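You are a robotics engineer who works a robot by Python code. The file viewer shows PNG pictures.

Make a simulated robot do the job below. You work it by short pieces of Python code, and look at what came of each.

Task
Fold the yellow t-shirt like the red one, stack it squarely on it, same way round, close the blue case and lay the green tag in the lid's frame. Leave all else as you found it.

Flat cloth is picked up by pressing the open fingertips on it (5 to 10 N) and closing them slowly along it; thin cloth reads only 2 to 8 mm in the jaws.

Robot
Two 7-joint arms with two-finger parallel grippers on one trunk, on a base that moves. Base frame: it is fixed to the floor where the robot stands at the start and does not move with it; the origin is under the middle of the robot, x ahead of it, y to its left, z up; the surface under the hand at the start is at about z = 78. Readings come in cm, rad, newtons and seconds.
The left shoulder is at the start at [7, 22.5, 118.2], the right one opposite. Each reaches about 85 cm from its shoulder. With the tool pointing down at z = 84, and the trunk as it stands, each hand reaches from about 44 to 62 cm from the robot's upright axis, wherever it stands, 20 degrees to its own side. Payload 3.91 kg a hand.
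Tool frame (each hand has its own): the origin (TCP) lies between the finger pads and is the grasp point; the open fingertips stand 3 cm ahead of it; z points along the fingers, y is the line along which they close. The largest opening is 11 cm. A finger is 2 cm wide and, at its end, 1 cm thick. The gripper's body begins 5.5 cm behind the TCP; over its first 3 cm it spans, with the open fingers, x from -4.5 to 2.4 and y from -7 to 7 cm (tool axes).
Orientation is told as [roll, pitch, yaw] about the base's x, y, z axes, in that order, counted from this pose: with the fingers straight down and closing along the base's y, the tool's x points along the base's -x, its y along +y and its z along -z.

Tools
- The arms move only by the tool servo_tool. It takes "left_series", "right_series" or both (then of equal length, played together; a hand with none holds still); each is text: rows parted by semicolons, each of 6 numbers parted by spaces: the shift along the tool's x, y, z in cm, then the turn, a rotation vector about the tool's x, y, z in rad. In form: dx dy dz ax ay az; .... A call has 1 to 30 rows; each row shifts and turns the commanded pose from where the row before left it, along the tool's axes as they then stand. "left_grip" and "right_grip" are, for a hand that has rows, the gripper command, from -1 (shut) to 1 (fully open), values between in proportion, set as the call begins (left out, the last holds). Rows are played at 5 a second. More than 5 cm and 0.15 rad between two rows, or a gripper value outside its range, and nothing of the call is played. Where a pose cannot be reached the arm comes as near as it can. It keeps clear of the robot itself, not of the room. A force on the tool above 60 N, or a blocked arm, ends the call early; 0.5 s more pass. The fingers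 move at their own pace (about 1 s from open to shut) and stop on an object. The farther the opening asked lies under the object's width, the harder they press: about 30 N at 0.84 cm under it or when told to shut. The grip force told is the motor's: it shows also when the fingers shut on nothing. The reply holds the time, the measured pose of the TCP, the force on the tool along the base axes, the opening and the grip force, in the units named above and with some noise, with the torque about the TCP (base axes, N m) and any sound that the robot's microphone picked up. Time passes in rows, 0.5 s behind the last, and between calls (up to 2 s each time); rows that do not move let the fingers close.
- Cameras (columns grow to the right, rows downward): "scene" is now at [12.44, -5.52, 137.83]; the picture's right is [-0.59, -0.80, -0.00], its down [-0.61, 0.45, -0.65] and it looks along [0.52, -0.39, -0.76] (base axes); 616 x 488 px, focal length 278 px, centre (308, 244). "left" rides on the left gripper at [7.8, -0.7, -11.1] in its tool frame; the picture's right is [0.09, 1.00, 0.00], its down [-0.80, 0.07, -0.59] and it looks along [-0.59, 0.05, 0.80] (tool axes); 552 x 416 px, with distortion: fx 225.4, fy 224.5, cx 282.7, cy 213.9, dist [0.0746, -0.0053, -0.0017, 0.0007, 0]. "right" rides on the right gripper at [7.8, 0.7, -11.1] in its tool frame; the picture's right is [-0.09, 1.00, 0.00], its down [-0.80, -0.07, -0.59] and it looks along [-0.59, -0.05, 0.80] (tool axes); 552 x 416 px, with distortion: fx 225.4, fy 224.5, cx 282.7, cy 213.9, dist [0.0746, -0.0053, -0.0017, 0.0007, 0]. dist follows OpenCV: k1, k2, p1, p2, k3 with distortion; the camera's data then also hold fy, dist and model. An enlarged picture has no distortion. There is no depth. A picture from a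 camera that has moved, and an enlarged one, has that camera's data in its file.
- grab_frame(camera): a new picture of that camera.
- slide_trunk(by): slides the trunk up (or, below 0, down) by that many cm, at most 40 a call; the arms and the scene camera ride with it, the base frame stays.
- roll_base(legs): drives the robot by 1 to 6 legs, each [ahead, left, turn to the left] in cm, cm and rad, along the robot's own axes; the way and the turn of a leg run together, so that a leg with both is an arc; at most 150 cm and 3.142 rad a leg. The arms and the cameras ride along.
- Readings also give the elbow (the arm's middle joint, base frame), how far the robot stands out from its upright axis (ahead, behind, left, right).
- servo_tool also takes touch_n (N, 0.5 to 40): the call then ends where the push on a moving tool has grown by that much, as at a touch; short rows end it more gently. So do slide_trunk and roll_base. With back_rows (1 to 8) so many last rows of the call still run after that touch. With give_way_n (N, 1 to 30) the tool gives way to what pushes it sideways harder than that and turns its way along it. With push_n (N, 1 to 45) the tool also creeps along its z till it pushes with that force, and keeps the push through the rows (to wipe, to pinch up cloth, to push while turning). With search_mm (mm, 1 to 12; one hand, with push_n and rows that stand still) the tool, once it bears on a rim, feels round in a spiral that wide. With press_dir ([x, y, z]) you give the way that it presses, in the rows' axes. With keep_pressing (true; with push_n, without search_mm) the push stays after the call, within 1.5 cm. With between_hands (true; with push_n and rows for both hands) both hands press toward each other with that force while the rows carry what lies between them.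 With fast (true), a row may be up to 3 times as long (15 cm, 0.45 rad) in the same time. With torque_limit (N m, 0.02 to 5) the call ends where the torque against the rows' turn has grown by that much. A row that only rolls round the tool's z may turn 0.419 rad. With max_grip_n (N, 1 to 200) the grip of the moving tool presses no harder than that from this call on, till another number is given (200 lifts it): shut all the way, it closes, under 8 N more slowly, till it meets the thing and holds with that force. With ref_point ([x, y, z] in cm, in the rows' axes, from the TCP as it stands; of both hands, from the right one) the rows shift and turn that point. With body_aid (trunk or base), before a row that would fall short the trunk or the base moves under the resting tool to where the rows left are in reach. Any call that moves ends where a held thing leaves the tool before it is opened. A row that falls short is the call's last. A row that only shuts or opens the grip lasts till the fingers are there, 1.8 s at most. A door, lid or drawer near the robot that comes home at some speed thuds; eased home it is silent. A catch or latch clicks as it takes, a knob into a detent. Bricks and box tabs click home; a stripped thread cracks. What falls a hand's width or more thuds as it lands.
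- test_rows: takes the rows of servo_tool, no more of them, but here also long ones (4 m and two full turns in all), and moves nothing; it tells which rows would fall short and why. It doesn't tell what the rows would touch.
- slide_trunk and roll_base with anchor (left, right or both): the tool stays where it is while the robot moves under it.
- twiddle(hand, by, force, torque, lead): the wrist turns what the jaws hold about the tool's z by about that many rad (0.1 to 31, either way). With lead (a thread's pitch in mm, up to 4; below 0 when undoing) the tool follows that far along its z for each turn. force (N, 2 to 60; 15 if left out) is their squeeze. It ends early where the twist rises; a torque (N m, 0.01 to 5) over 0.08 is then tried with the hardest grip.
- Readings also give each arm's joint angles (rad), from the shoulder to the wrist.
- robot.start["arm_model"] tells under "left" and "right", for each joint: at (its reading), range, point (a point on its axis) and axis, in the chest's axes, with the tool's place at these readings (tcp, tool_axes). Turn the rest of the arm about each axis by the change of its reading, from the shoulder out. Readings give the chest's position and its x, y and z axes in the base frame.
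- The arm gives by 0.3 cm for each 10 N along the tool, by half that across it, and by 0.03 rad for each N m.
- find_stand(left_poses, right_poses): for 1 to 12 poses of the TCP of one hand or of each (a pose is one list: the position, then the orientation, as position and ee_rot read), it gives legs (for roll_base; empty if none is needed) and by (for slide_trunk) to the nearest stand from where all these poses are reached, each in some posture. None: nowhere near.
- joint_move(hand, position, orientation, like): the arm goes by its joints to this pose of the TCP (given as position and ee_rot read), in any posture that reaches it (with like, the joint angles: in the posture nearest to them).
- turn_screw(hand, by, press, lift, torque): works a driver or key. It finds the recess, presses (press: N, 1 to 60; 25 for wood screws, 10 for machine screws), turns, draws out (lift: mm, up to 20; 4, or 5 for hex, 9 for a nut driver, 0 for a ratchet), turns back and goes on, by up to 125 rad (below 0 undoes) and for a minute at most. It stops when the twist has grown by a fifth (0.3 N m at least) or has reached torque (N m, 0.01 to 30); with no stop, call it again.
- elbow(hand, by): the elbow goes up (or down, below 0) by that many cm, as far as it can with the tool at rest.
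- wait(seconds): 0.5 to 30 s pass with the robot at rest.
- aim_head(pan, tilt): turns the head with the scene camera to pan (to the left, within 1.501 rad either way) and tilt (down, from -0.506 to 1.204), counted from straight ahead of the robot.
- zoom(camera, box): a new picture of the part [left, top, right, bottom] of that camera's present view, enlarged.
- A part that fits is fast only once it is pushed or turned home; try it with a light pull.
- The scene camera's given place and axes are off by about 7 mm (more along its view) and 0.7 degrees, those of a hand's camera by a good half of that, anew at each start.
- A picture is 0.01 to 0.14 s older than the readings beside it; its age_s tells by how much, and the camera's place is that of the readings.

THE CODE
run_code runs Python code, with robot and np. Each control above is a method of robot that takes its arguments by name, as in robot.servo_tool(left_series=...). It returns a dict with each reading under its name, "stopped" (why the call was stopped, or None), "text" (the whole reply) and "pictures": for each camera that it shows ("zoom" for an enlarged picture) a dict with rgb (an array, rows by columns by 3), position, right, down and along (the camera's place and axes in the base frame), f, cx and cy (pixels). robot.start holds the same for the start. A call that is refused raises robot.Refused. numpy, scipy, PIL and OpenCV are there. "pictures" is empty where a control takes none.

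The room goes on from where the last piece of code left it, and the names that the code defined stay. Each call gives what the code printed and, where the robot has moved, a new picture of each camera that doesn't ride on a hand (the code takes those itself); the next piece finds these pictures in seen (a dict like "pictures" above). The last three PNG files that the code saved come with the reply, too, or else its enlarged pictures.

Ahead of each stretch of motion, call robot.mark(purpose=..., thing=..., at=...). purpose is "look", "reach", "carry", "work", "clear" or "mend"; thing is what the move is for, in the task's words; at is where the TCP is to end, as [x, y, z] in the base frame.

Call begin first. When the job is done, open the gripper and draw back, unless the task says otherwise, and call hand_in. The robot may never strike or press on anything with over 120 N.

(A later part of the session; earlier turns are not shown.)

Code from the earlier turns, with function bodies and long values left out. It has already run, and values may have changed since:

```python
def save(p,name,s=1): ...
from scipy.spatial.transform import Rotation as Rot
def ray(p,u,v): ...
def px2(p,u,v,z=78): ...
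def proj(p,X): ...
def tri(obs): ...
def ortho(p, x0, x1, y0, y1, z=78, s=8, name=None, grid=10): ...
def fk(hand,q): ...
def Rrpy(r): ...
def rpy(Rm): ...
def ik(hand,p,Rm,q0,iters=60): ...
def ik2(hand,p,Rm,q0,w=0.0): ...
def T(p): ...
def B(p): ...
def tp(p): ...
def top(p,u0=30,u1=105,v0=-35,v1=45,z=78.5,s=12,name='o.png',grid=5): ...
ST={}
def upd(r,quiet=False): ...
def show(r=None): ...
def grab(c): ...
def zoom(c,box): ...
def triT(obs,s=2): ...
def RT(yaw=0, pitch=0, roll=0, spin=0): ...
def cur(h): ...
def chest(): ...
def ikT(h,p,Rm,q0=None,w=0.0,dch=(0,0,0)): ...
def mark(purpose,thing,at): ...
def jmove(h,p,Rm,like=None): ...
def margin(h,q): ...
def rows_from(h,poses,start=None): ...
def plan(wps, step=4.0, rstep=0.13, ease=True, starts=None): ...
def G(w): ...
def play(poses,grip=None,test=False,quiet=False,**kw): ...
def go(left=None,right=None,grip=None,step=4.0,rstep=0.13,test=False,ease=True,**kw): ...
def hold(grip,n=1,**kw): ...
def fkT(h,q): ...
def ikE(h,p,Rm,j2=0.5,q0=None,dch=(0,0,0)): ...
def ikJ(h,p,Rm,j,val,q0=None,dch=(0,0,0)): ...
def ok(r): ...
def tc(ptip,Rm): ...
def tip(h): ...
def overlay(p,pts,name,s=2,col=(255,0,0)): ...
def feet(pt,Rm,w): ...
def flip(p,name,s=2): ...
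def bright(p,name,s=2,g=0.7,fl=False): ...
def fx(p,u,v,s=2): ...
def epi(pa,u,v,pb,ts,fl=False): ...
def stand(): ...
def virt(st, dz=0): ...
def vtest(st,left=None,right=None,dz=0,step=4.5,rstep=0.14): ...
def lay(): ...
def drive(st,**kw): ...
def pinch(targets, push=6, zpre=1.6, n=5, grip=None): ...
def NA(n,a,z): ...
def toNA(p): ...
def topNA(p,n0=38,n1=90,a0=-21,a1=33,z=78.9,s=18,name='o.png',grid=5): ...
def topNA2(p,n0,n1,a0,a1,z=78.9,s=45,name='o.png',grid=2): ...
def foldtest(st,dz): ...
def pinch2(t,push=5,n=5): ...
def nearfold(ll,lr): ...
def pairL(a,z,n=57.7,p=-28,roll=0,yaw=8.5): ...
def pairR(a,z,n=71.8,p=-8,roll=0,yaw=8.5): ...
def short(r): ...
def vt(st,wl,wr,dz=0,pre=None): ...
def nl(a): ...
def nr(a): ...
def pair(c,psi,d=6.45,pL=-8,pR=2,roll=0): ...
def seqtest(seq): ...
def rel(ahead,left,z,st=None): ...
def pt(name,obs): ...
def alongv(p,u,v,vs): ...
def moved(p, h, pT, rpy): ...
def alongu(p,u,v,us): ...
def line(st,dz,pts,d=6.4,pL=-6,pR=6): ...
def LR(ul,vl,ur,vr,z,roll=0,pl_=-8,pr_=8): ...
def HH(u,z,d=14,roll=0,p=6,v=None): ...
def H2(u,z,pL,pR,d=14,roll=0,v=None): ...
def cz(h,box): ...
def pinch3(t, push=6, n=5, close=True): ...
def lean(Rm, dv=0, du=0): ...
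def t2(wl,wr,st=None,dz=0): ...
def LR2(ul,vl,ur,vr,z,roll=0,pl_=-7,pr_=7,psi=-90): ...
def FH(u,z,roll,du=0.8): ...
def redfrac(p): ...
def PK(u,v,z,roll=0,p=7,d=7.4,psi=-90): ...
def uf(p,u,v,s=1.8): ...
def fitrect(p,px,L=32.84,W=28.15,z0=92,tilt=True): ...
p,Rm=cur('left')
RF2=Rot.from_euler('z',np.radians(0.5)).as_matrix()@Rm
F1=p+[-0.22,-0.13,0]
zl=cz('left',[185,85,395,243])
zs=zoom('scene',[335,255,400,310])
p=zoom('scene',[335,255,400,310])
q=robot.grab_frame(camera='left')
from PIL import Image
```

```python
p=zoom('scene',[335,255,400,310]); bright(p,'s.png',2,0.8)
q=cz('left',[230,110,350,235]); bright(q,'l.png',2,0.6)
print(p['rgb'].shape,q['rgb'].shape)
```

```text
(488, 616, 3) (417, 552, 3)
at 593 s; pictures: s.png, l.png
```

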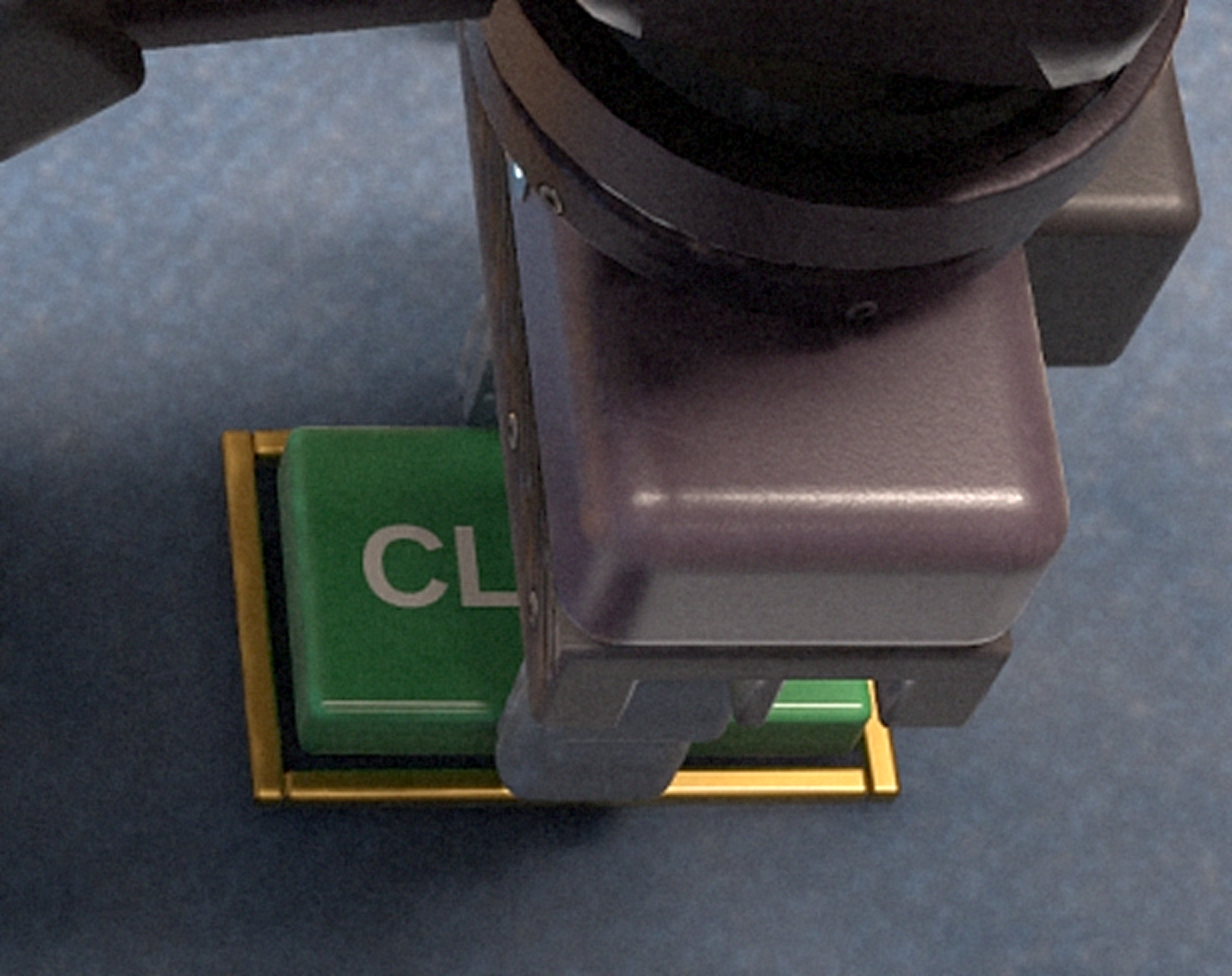

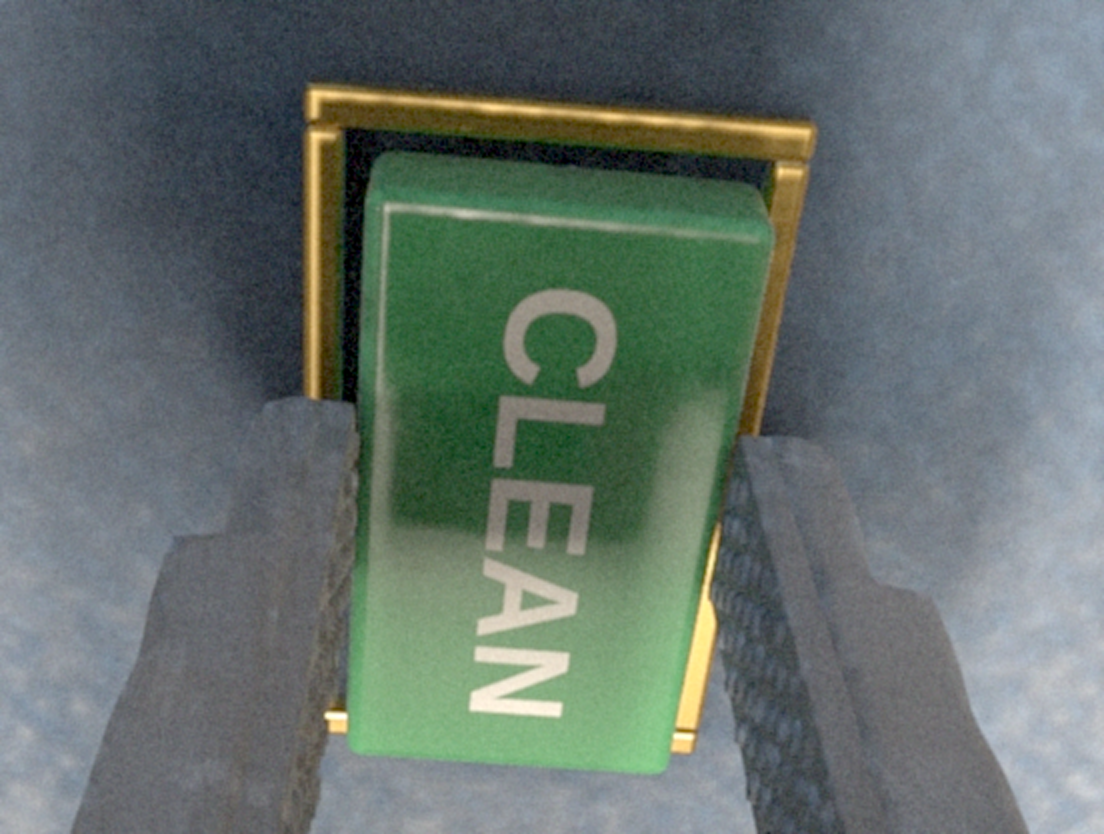

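```python
R=RT(-90)
mark('carry','green tag',(47.15,-62.94,93.9))
p0,Rc=cur('left')
def rows(pts,R):
    out=[];a=p0
    for b in pts:
        d=R.T@(np.array(b)-a); a=np.array(b)
        out.append('%.3f %.3f %.3f 0 0 0'%tuple(d))
    return '; '.join(out)
s=rows([(47.20,-62.99,94.33),(47.15,-62.94,94.30),(47.15,-62.94,94.18),(47.15,-62.94,94.06),(47.15,-62.94,93.95),(47.15,-62.94,93.86),(47.15,-62.94,93.86),(47.15,-62.94,93.86)],Rc)
print(s)
r=upd(robot.servo_tool(left_series=s,touch_n=7))
print(r['text'][:900])
print(cur('left'))
p=zoom('scene',[335,255,400,310]); bright(p,'s.png',2,0.8)
q=cz('left',[230,110,350,235]); bright(q,'l.png',2,0.6)
```

```text
0.061 -0.067 -0.040 0 0 0; 0.050 -0.050 0.030 0 0 0; 0.000 -0.000 0.120 0 0 0; 0.000 -0.000 0.120 0 0 0; 0.000 -0.000 0.110 0 0 0; 0.000 -0.000 0.090 0 0 0; 0.000 0.000 0.000 0 0 0; 0.000 0.000 0.000 0 0 0
l T [ 47.12 -62.94  94.24] rpyT [  0.2  -0.1 -89.9] F [0.2, -0.9, 0.7] w 3.93 gf 14.0 q [ 1.68 -0.2  -1.94  1.49 -1.18  0.13  1.71]
r T [ 47.04 -85.07 100.93] rpyT [-0.2 -8.2 90.1] F [-0.8, 1.7, 1.7] w 5.54 gf 0.0 q [ 2.    1.46 -2.07  2.09 -1.4   0.11  0.61]
clock: 594.5 | left joints allow a turn about the tool's z of: [1.92, -1.396] | robot x, y, heading: [-9.0, -50.56, -0.373] | chest position: [-8.53, -50.88, 128.8] | stopped in row 6 (left hand): the force on the tool changed by as much as was asked; the commanded pose now lies on the row's line, as far along as the tool got | stopped: stopped in row 6 (left hand): the force on the tool changed by as much as was asked; the commanded pose now lies on the row's line, as far along as the tool got
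clock: 594.5
left_position: [21.3, -75.68, 94.24]
left_ee_rot: [0.004, -0.002, -1.937]
left_wrist_force: [0.2, -0.9, 0.7]
left_wrist_torque: [-0.15, 0.08, 0.12]
left_grip_width: 3.93
left_gripper_force: 14.0
left_joint angles: [1.677, -0.202, -1.943, 1.492, -1.183, 0.126, 1.712]
left_elbow: [30.0, -50.0, 131.2]
right_position: [13.26, -96.3, 100.93]
right_ee_rot: [-0.004, -0.143, 1.204]
right_wrist_force: [-0.8, 1.7, 1.7]
right_wrist_torque: [-0.34, 0.15, -0.13]
right_grip_width: 5.54
right_gripper_force: 0.0
right_joint angles: [1.995, 1.459, -2.072, 2.086, -1.395, 0.113, 0.611]
right_elbow: [-16.7, -103.3, 130.0]
left joints allow a turn about the tool's z of: [1.92, -1.396]
trunk travel left (down, up): [-78.3, 15.7]
robot x, y, heading: [-9.0, -50.56, -0.373]
stands out: [43.0, 26.0, 29.0, 59.0]
chest position: [-8.53, -50.88, 128.8]
chest axes: [[0.9305, -0.3662, -0.0035], [0.3662, 
(array([ 47.12, -62.94,  94.24]), array([[-0.,  1.,  0.],
       [ 1.,  0., -0.],
       [-0.,  0., -1.]]))
at 594 s; pictures: scene, s.png, l.png
```

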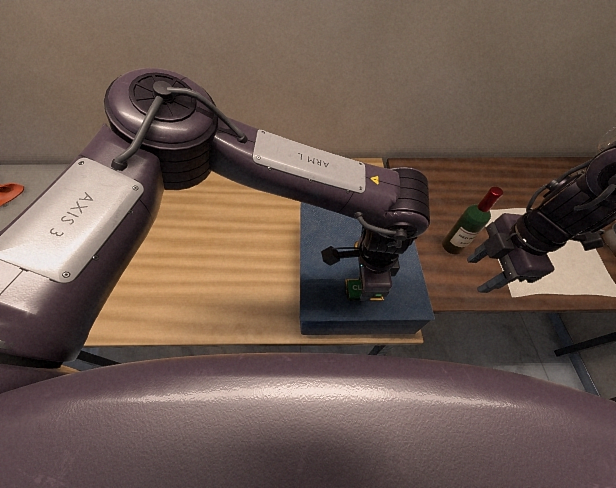

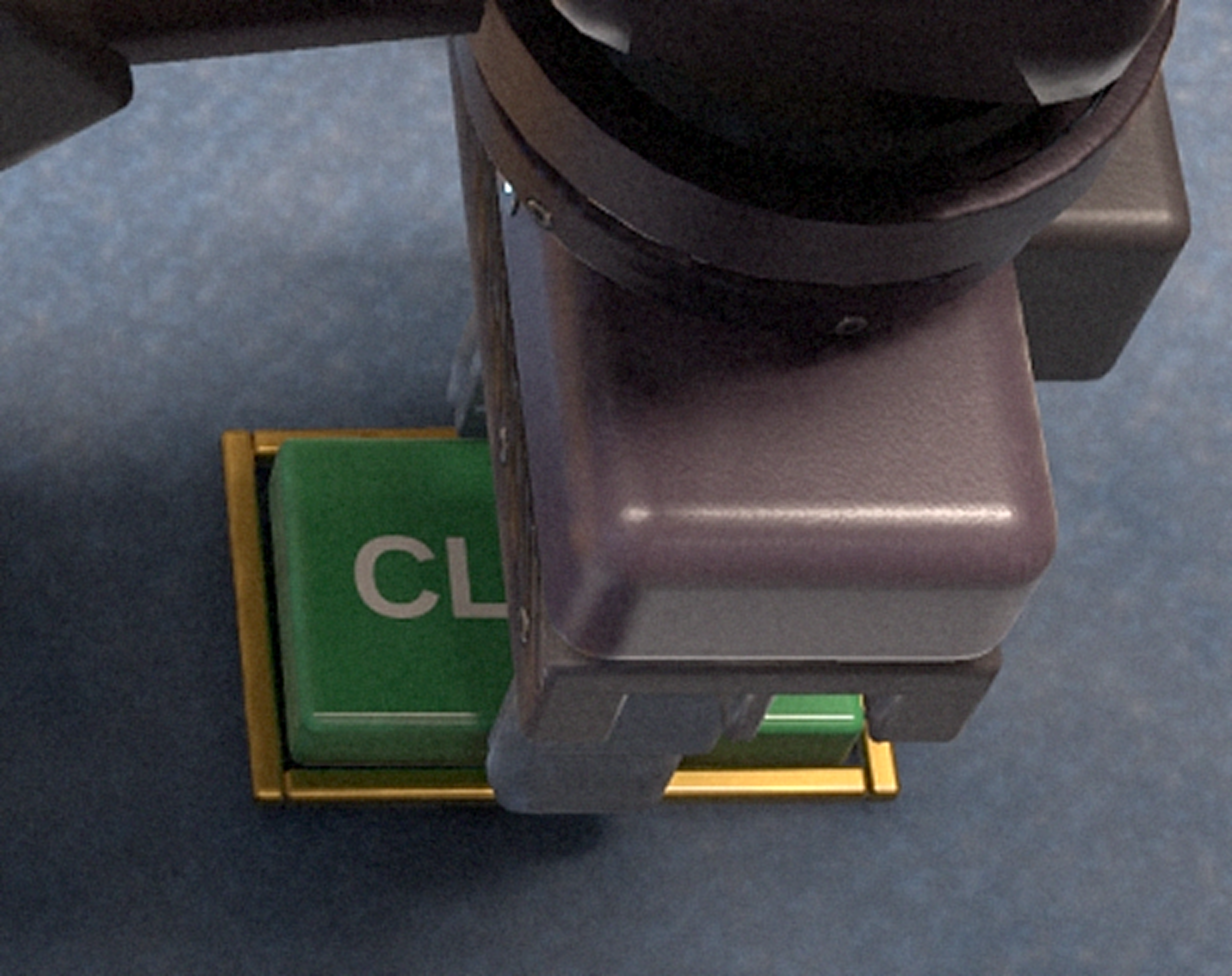

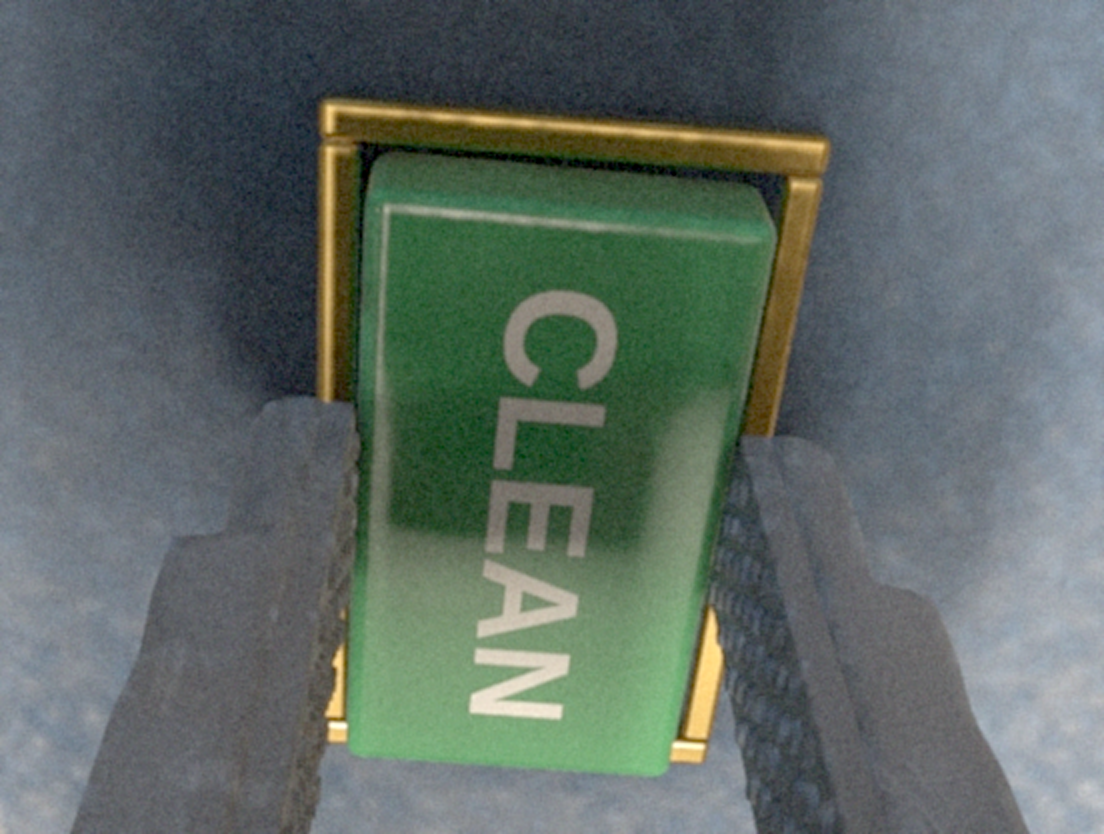

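```python
p=zoom('scene',[342,288,358,304]); bright(p,'s.png',1.5,0.6)
p=zoom('scene',[374,288,390,304]); bright(p,'s2.png',1.5,0.6)
q=cz('left',[248,118,338,160]); bright(q,'l.png',2,0.5)
```

```text
at 594 s; pictures: s.png, s2.png, l.png
```

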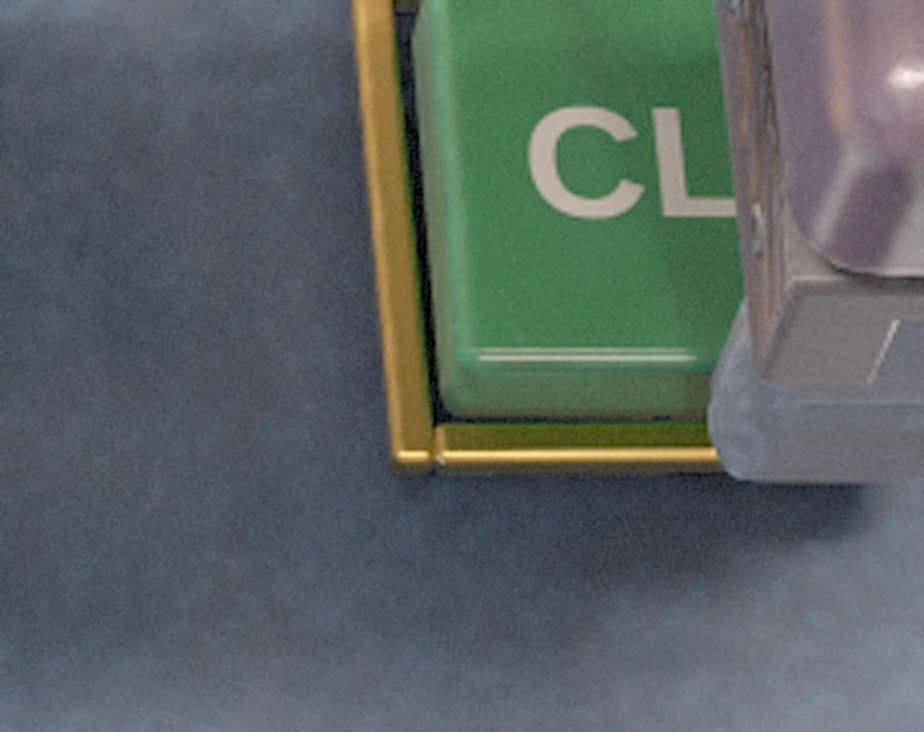

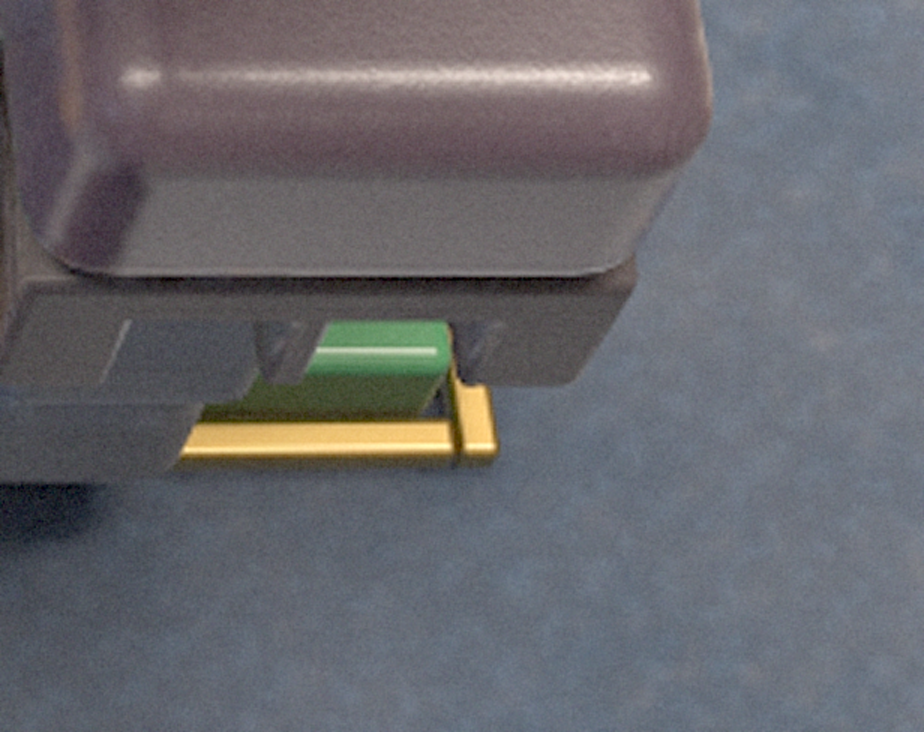

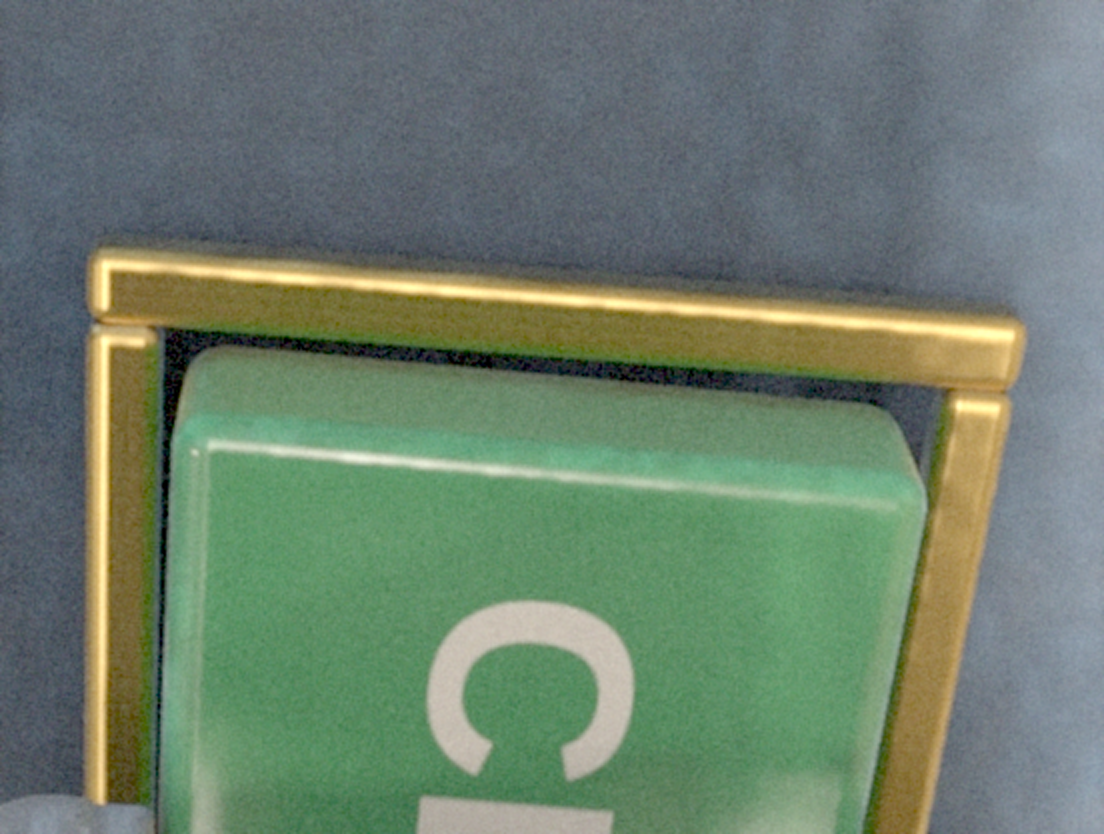

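```python
R=RT(-90)
path=[((47.12,-62.94,99.0),R),((47.3,-58.0,103.0),R),((48,-42,105),R)]
t=go(left=path,test=True)
print(t['text'][:500] if isinstance(t,dict) else t)
```

```text
8 rows: every row is in reach
every row is in reach
at 594 s; pictures: scene
```

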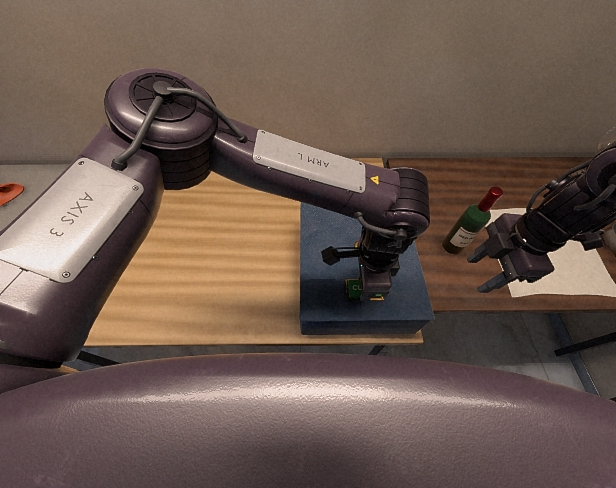

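```python
mark('clear','green tag',(48,-42,105))
hold({'left':6.0},1)
print(ST['left_grip_width'])
if ST['left_grip_width']>5:
    go(left=path)
p=zoom('scene',[335,255,400,310]); bright(p,'s.png',1.5,0.8)
p=zoom('scene',[280,185,460,350]); bright(p,'s2.png',2,0.8)
q=robot.grab_frame(camera='left')['pictures']['left']; bright(q,'l.png',2,0.7)
```

```text
l T [ 47.15 -62.96  94.15] rpyT [  0.2   0.  -89.9] F [-0.3, -0.7, 0.3] w 6.03 gf 0.1 q [ 1.68 -0.2  -1.94  1.49 -1.18  0.13  1.71]
r T [ 47.06 -85.08 100.93] rpyT [-0.2 -8.2 90.1] F [-0.7, 1.7, 1.7] w 5.54 gf 0.0 q [ 2.    1.46 -2.07  2.09 -1.4   0.11  0.61]
clock: 595.2 | left joints allow a turn about the tool's z of: [1.92, -1.396] | robot x, y, heading: [-9.0, -50.56, -0.373] | chest position: [-8.52, -50.89, 128.8] | stopped: None
6.03
l T [ 47.87 -41.79 104.96] rpyT [ -0.2  -0.1 -89.9] F [-0.2, -1.3, 0.4] w 6.03 gf 0.0 q [ 2.04  0.52 -1.98  2.13 -1.21  0.26  1.59]
r T [ 47.05 -85.07 100.94] rpyT [-0.2 -8.2 90.1] F [-0.3, 1.9, 0.2] w 5.54 gf 0.0 q [ 2.    1.46 -2.07  2.08 -1.39  0.11  0.61]
clock: 598.0 | left joints allow a turn about the tool's z of: [4.712, -1.396] | robot x, y, heading: [-9.0, -50.56, -0.373] | chest position: [-8.49, -50.74, 128.82] | stopped: None
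at 598 s; pictures: scene, s.png, s2.png, l.png
```

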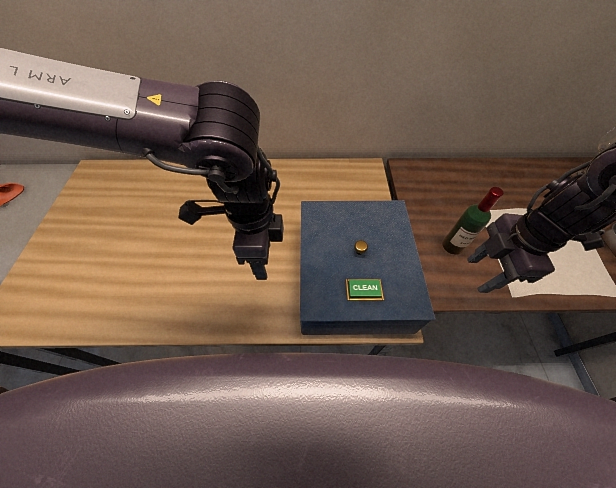

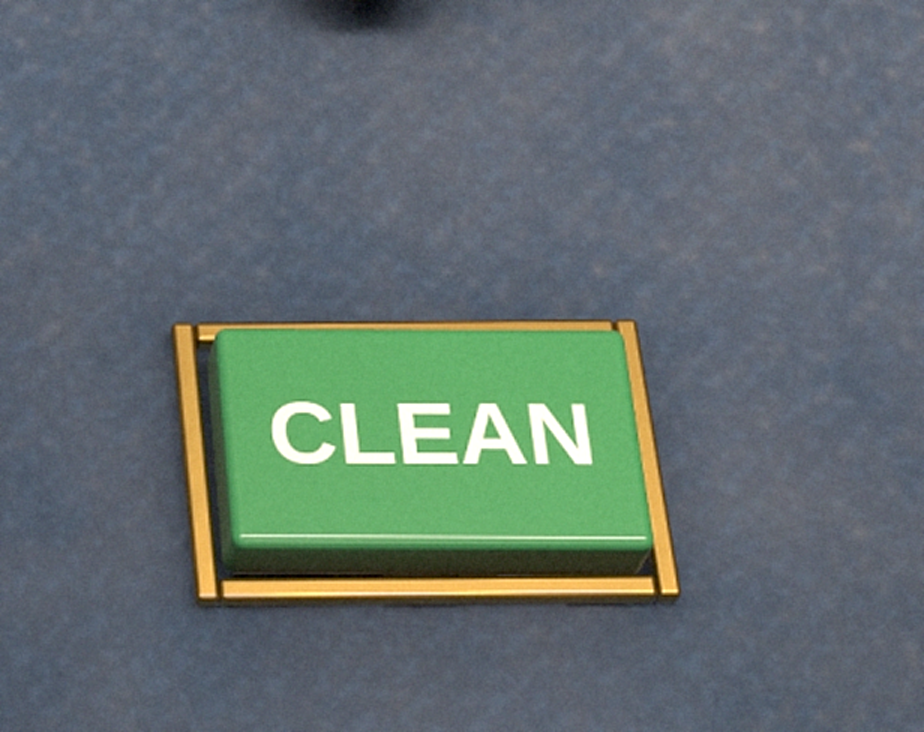

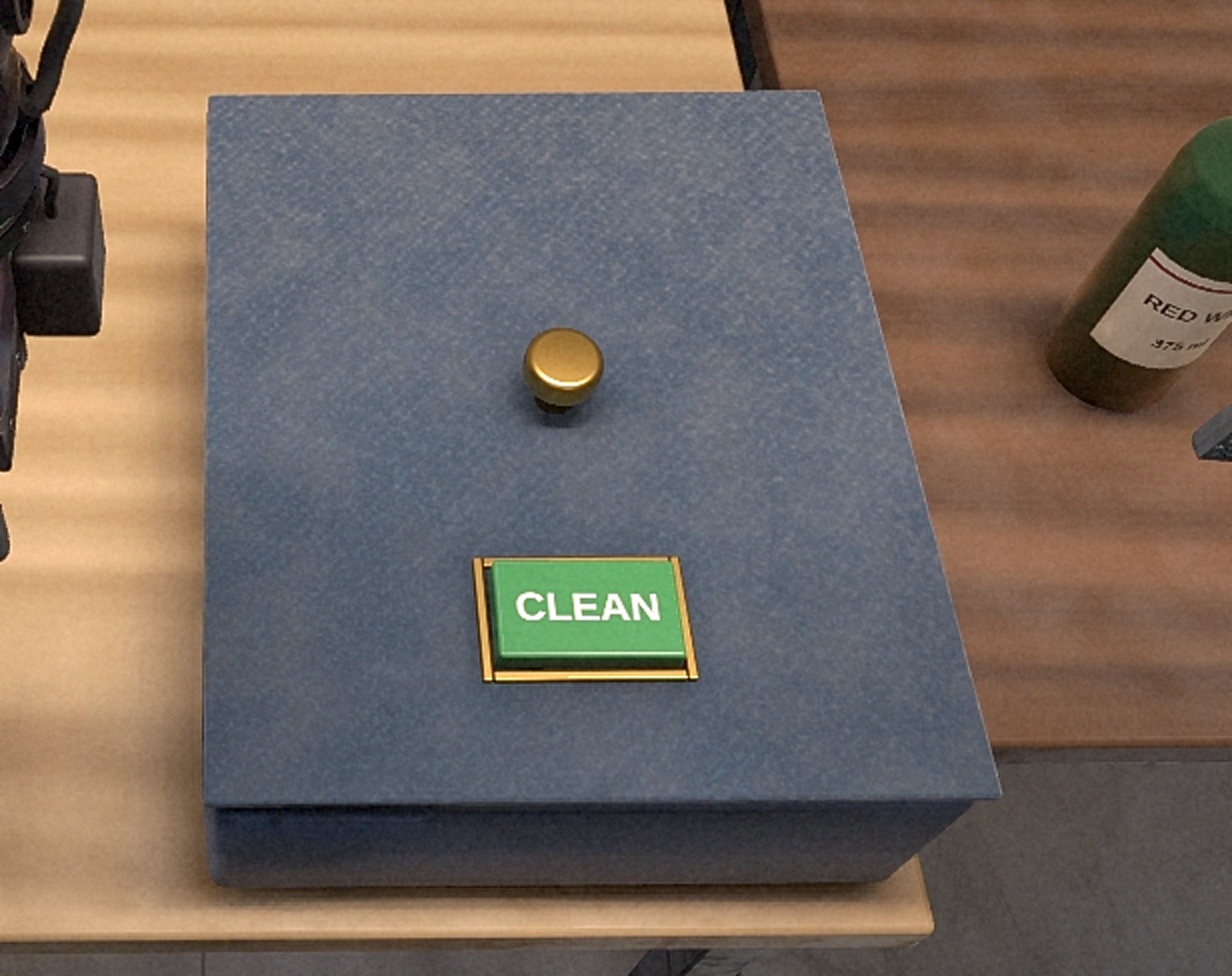

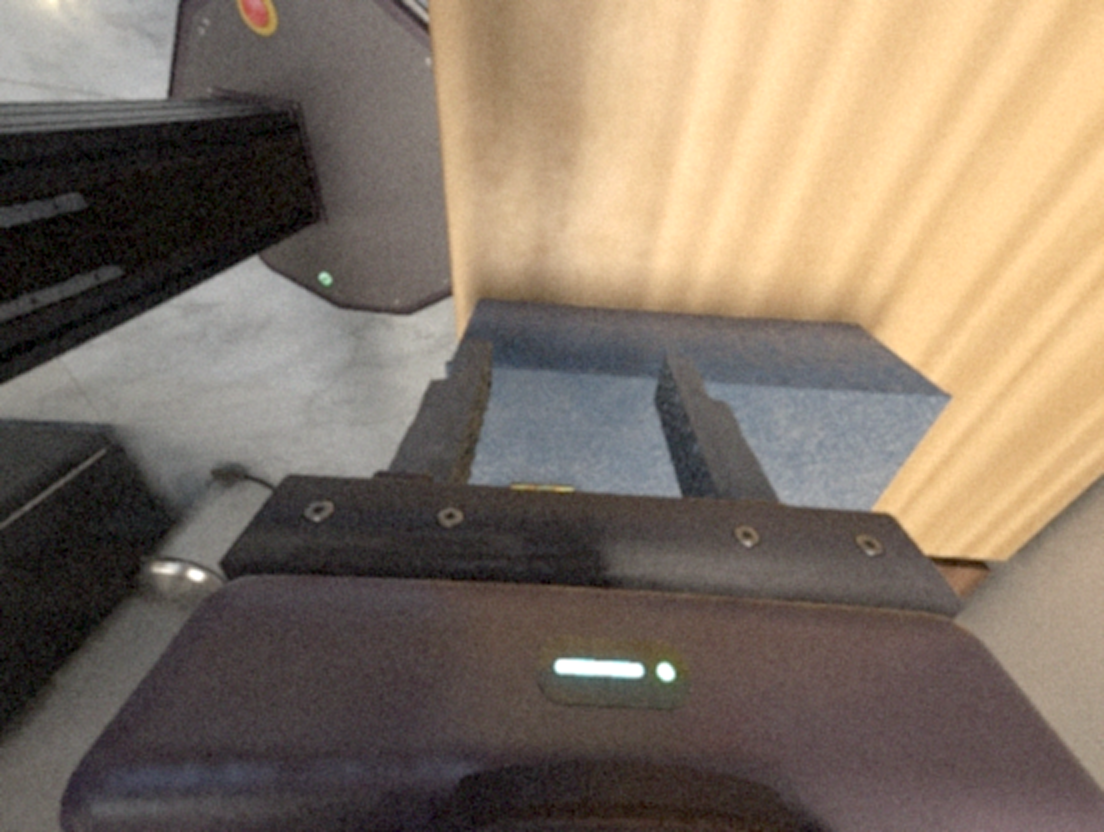

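```python
p=zoom('scene',[295,305,365,345]); bright(p,'s.png',2,0.55)
q=cz('left',[230,140,490,230]); bright(q,'l.png',2,0.7)
r_=robot.grab_frame(camera='right')['pictures']['right']; bright(r_,'r.png',2,0.7)
```

```text
at 598 s; pictures: s.png, l.png, r.png
```

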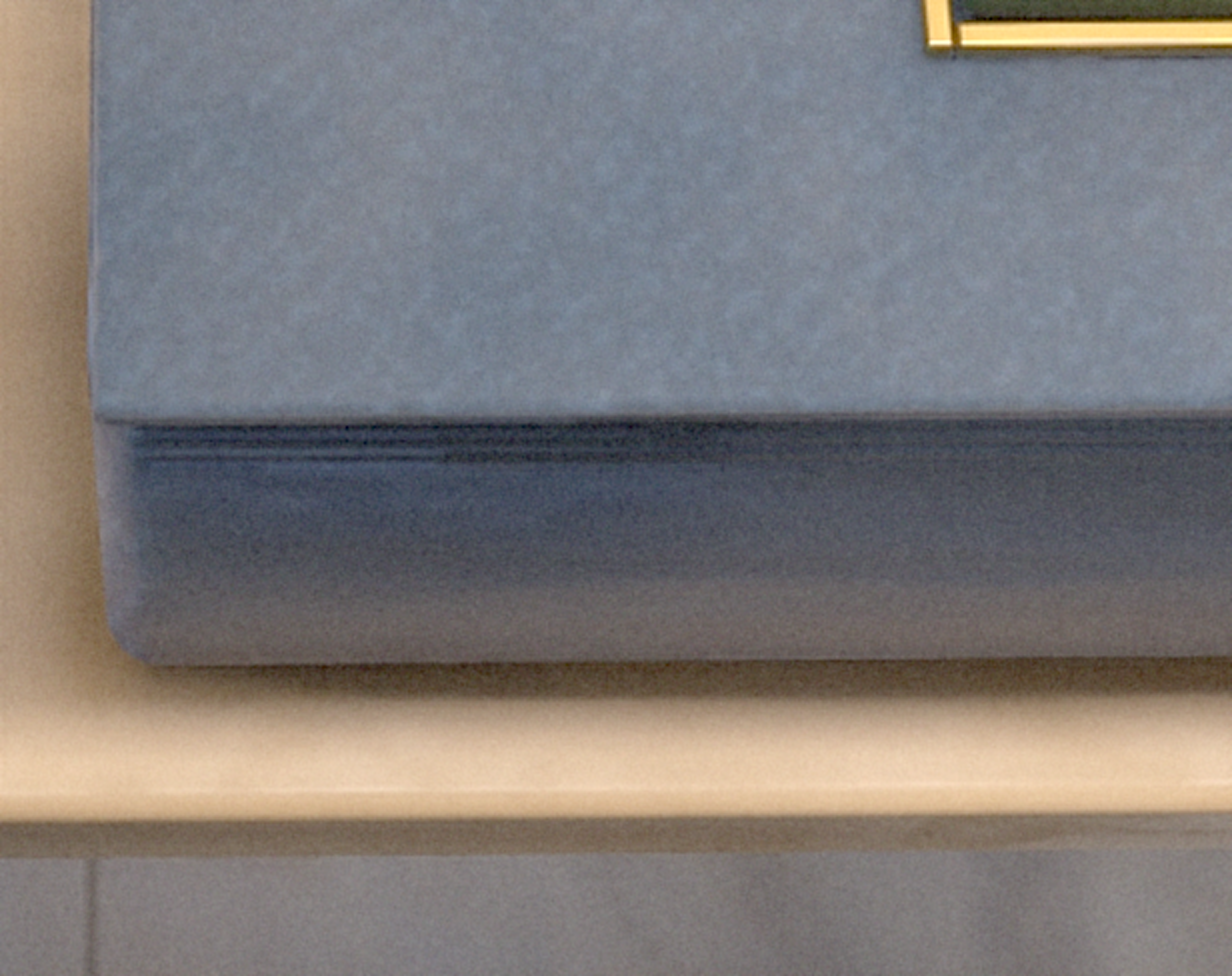

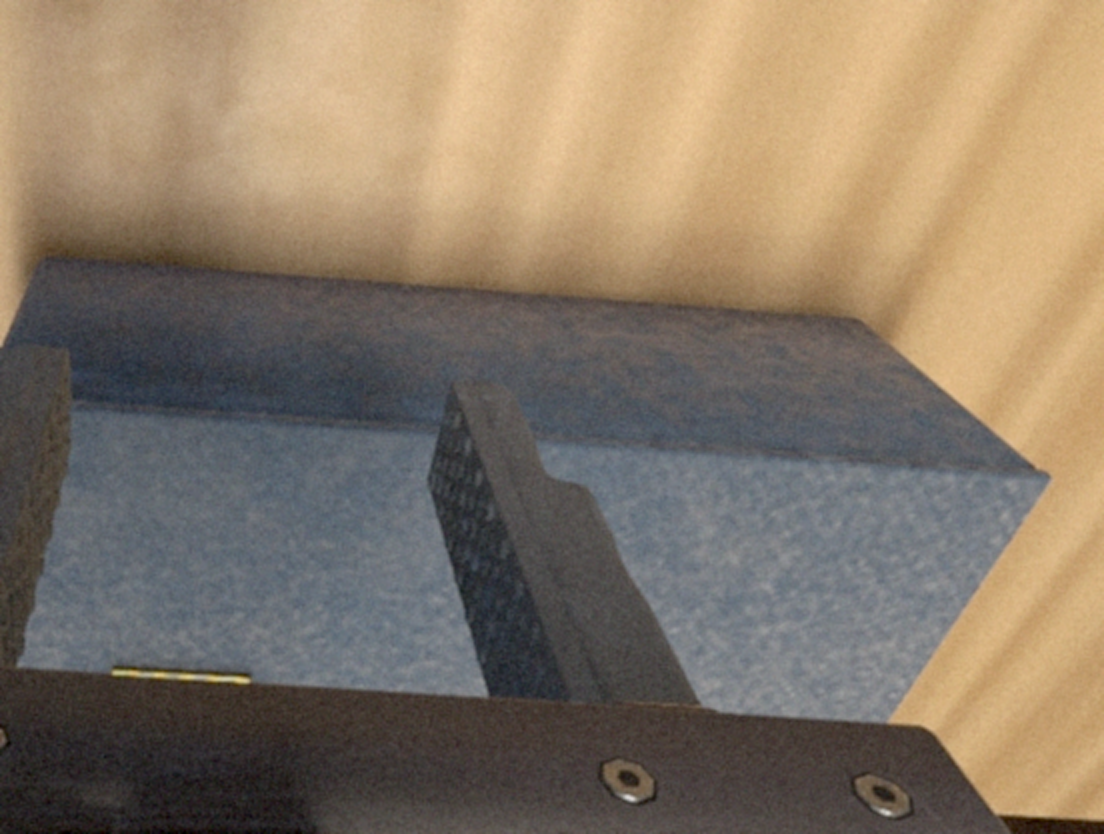

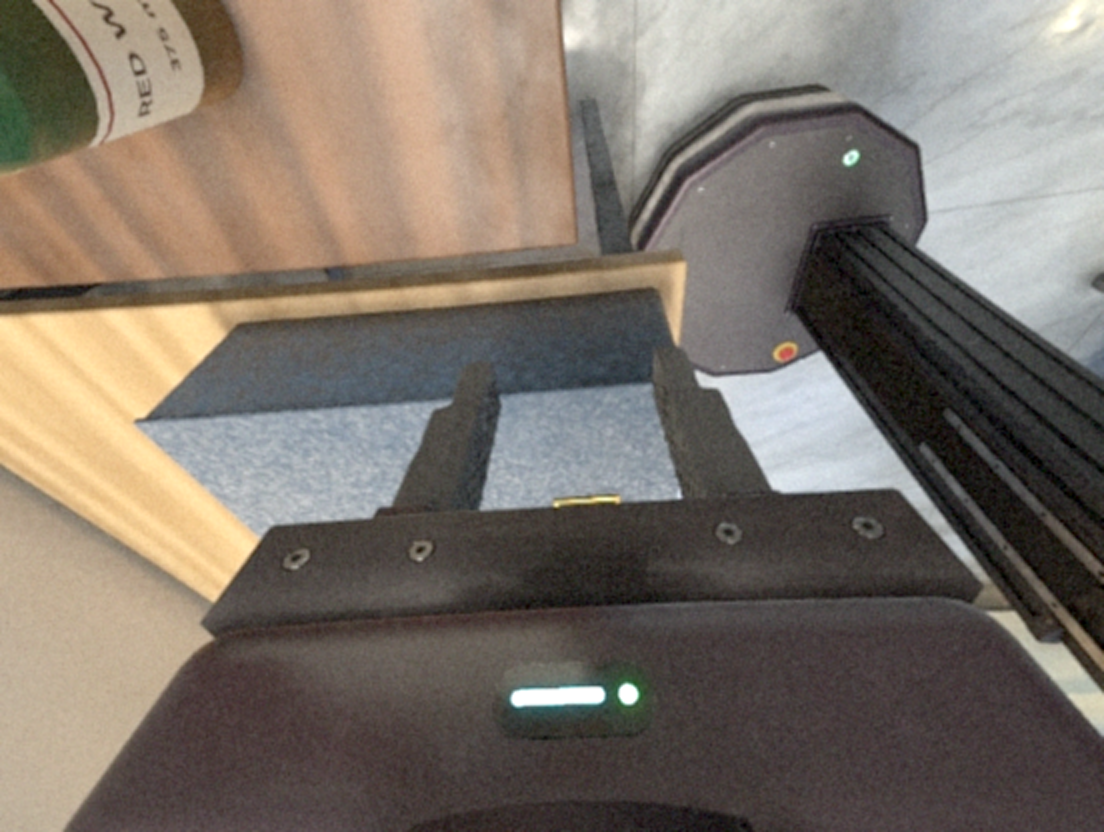

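Request:
hand_in()

```text
Handed in.
```

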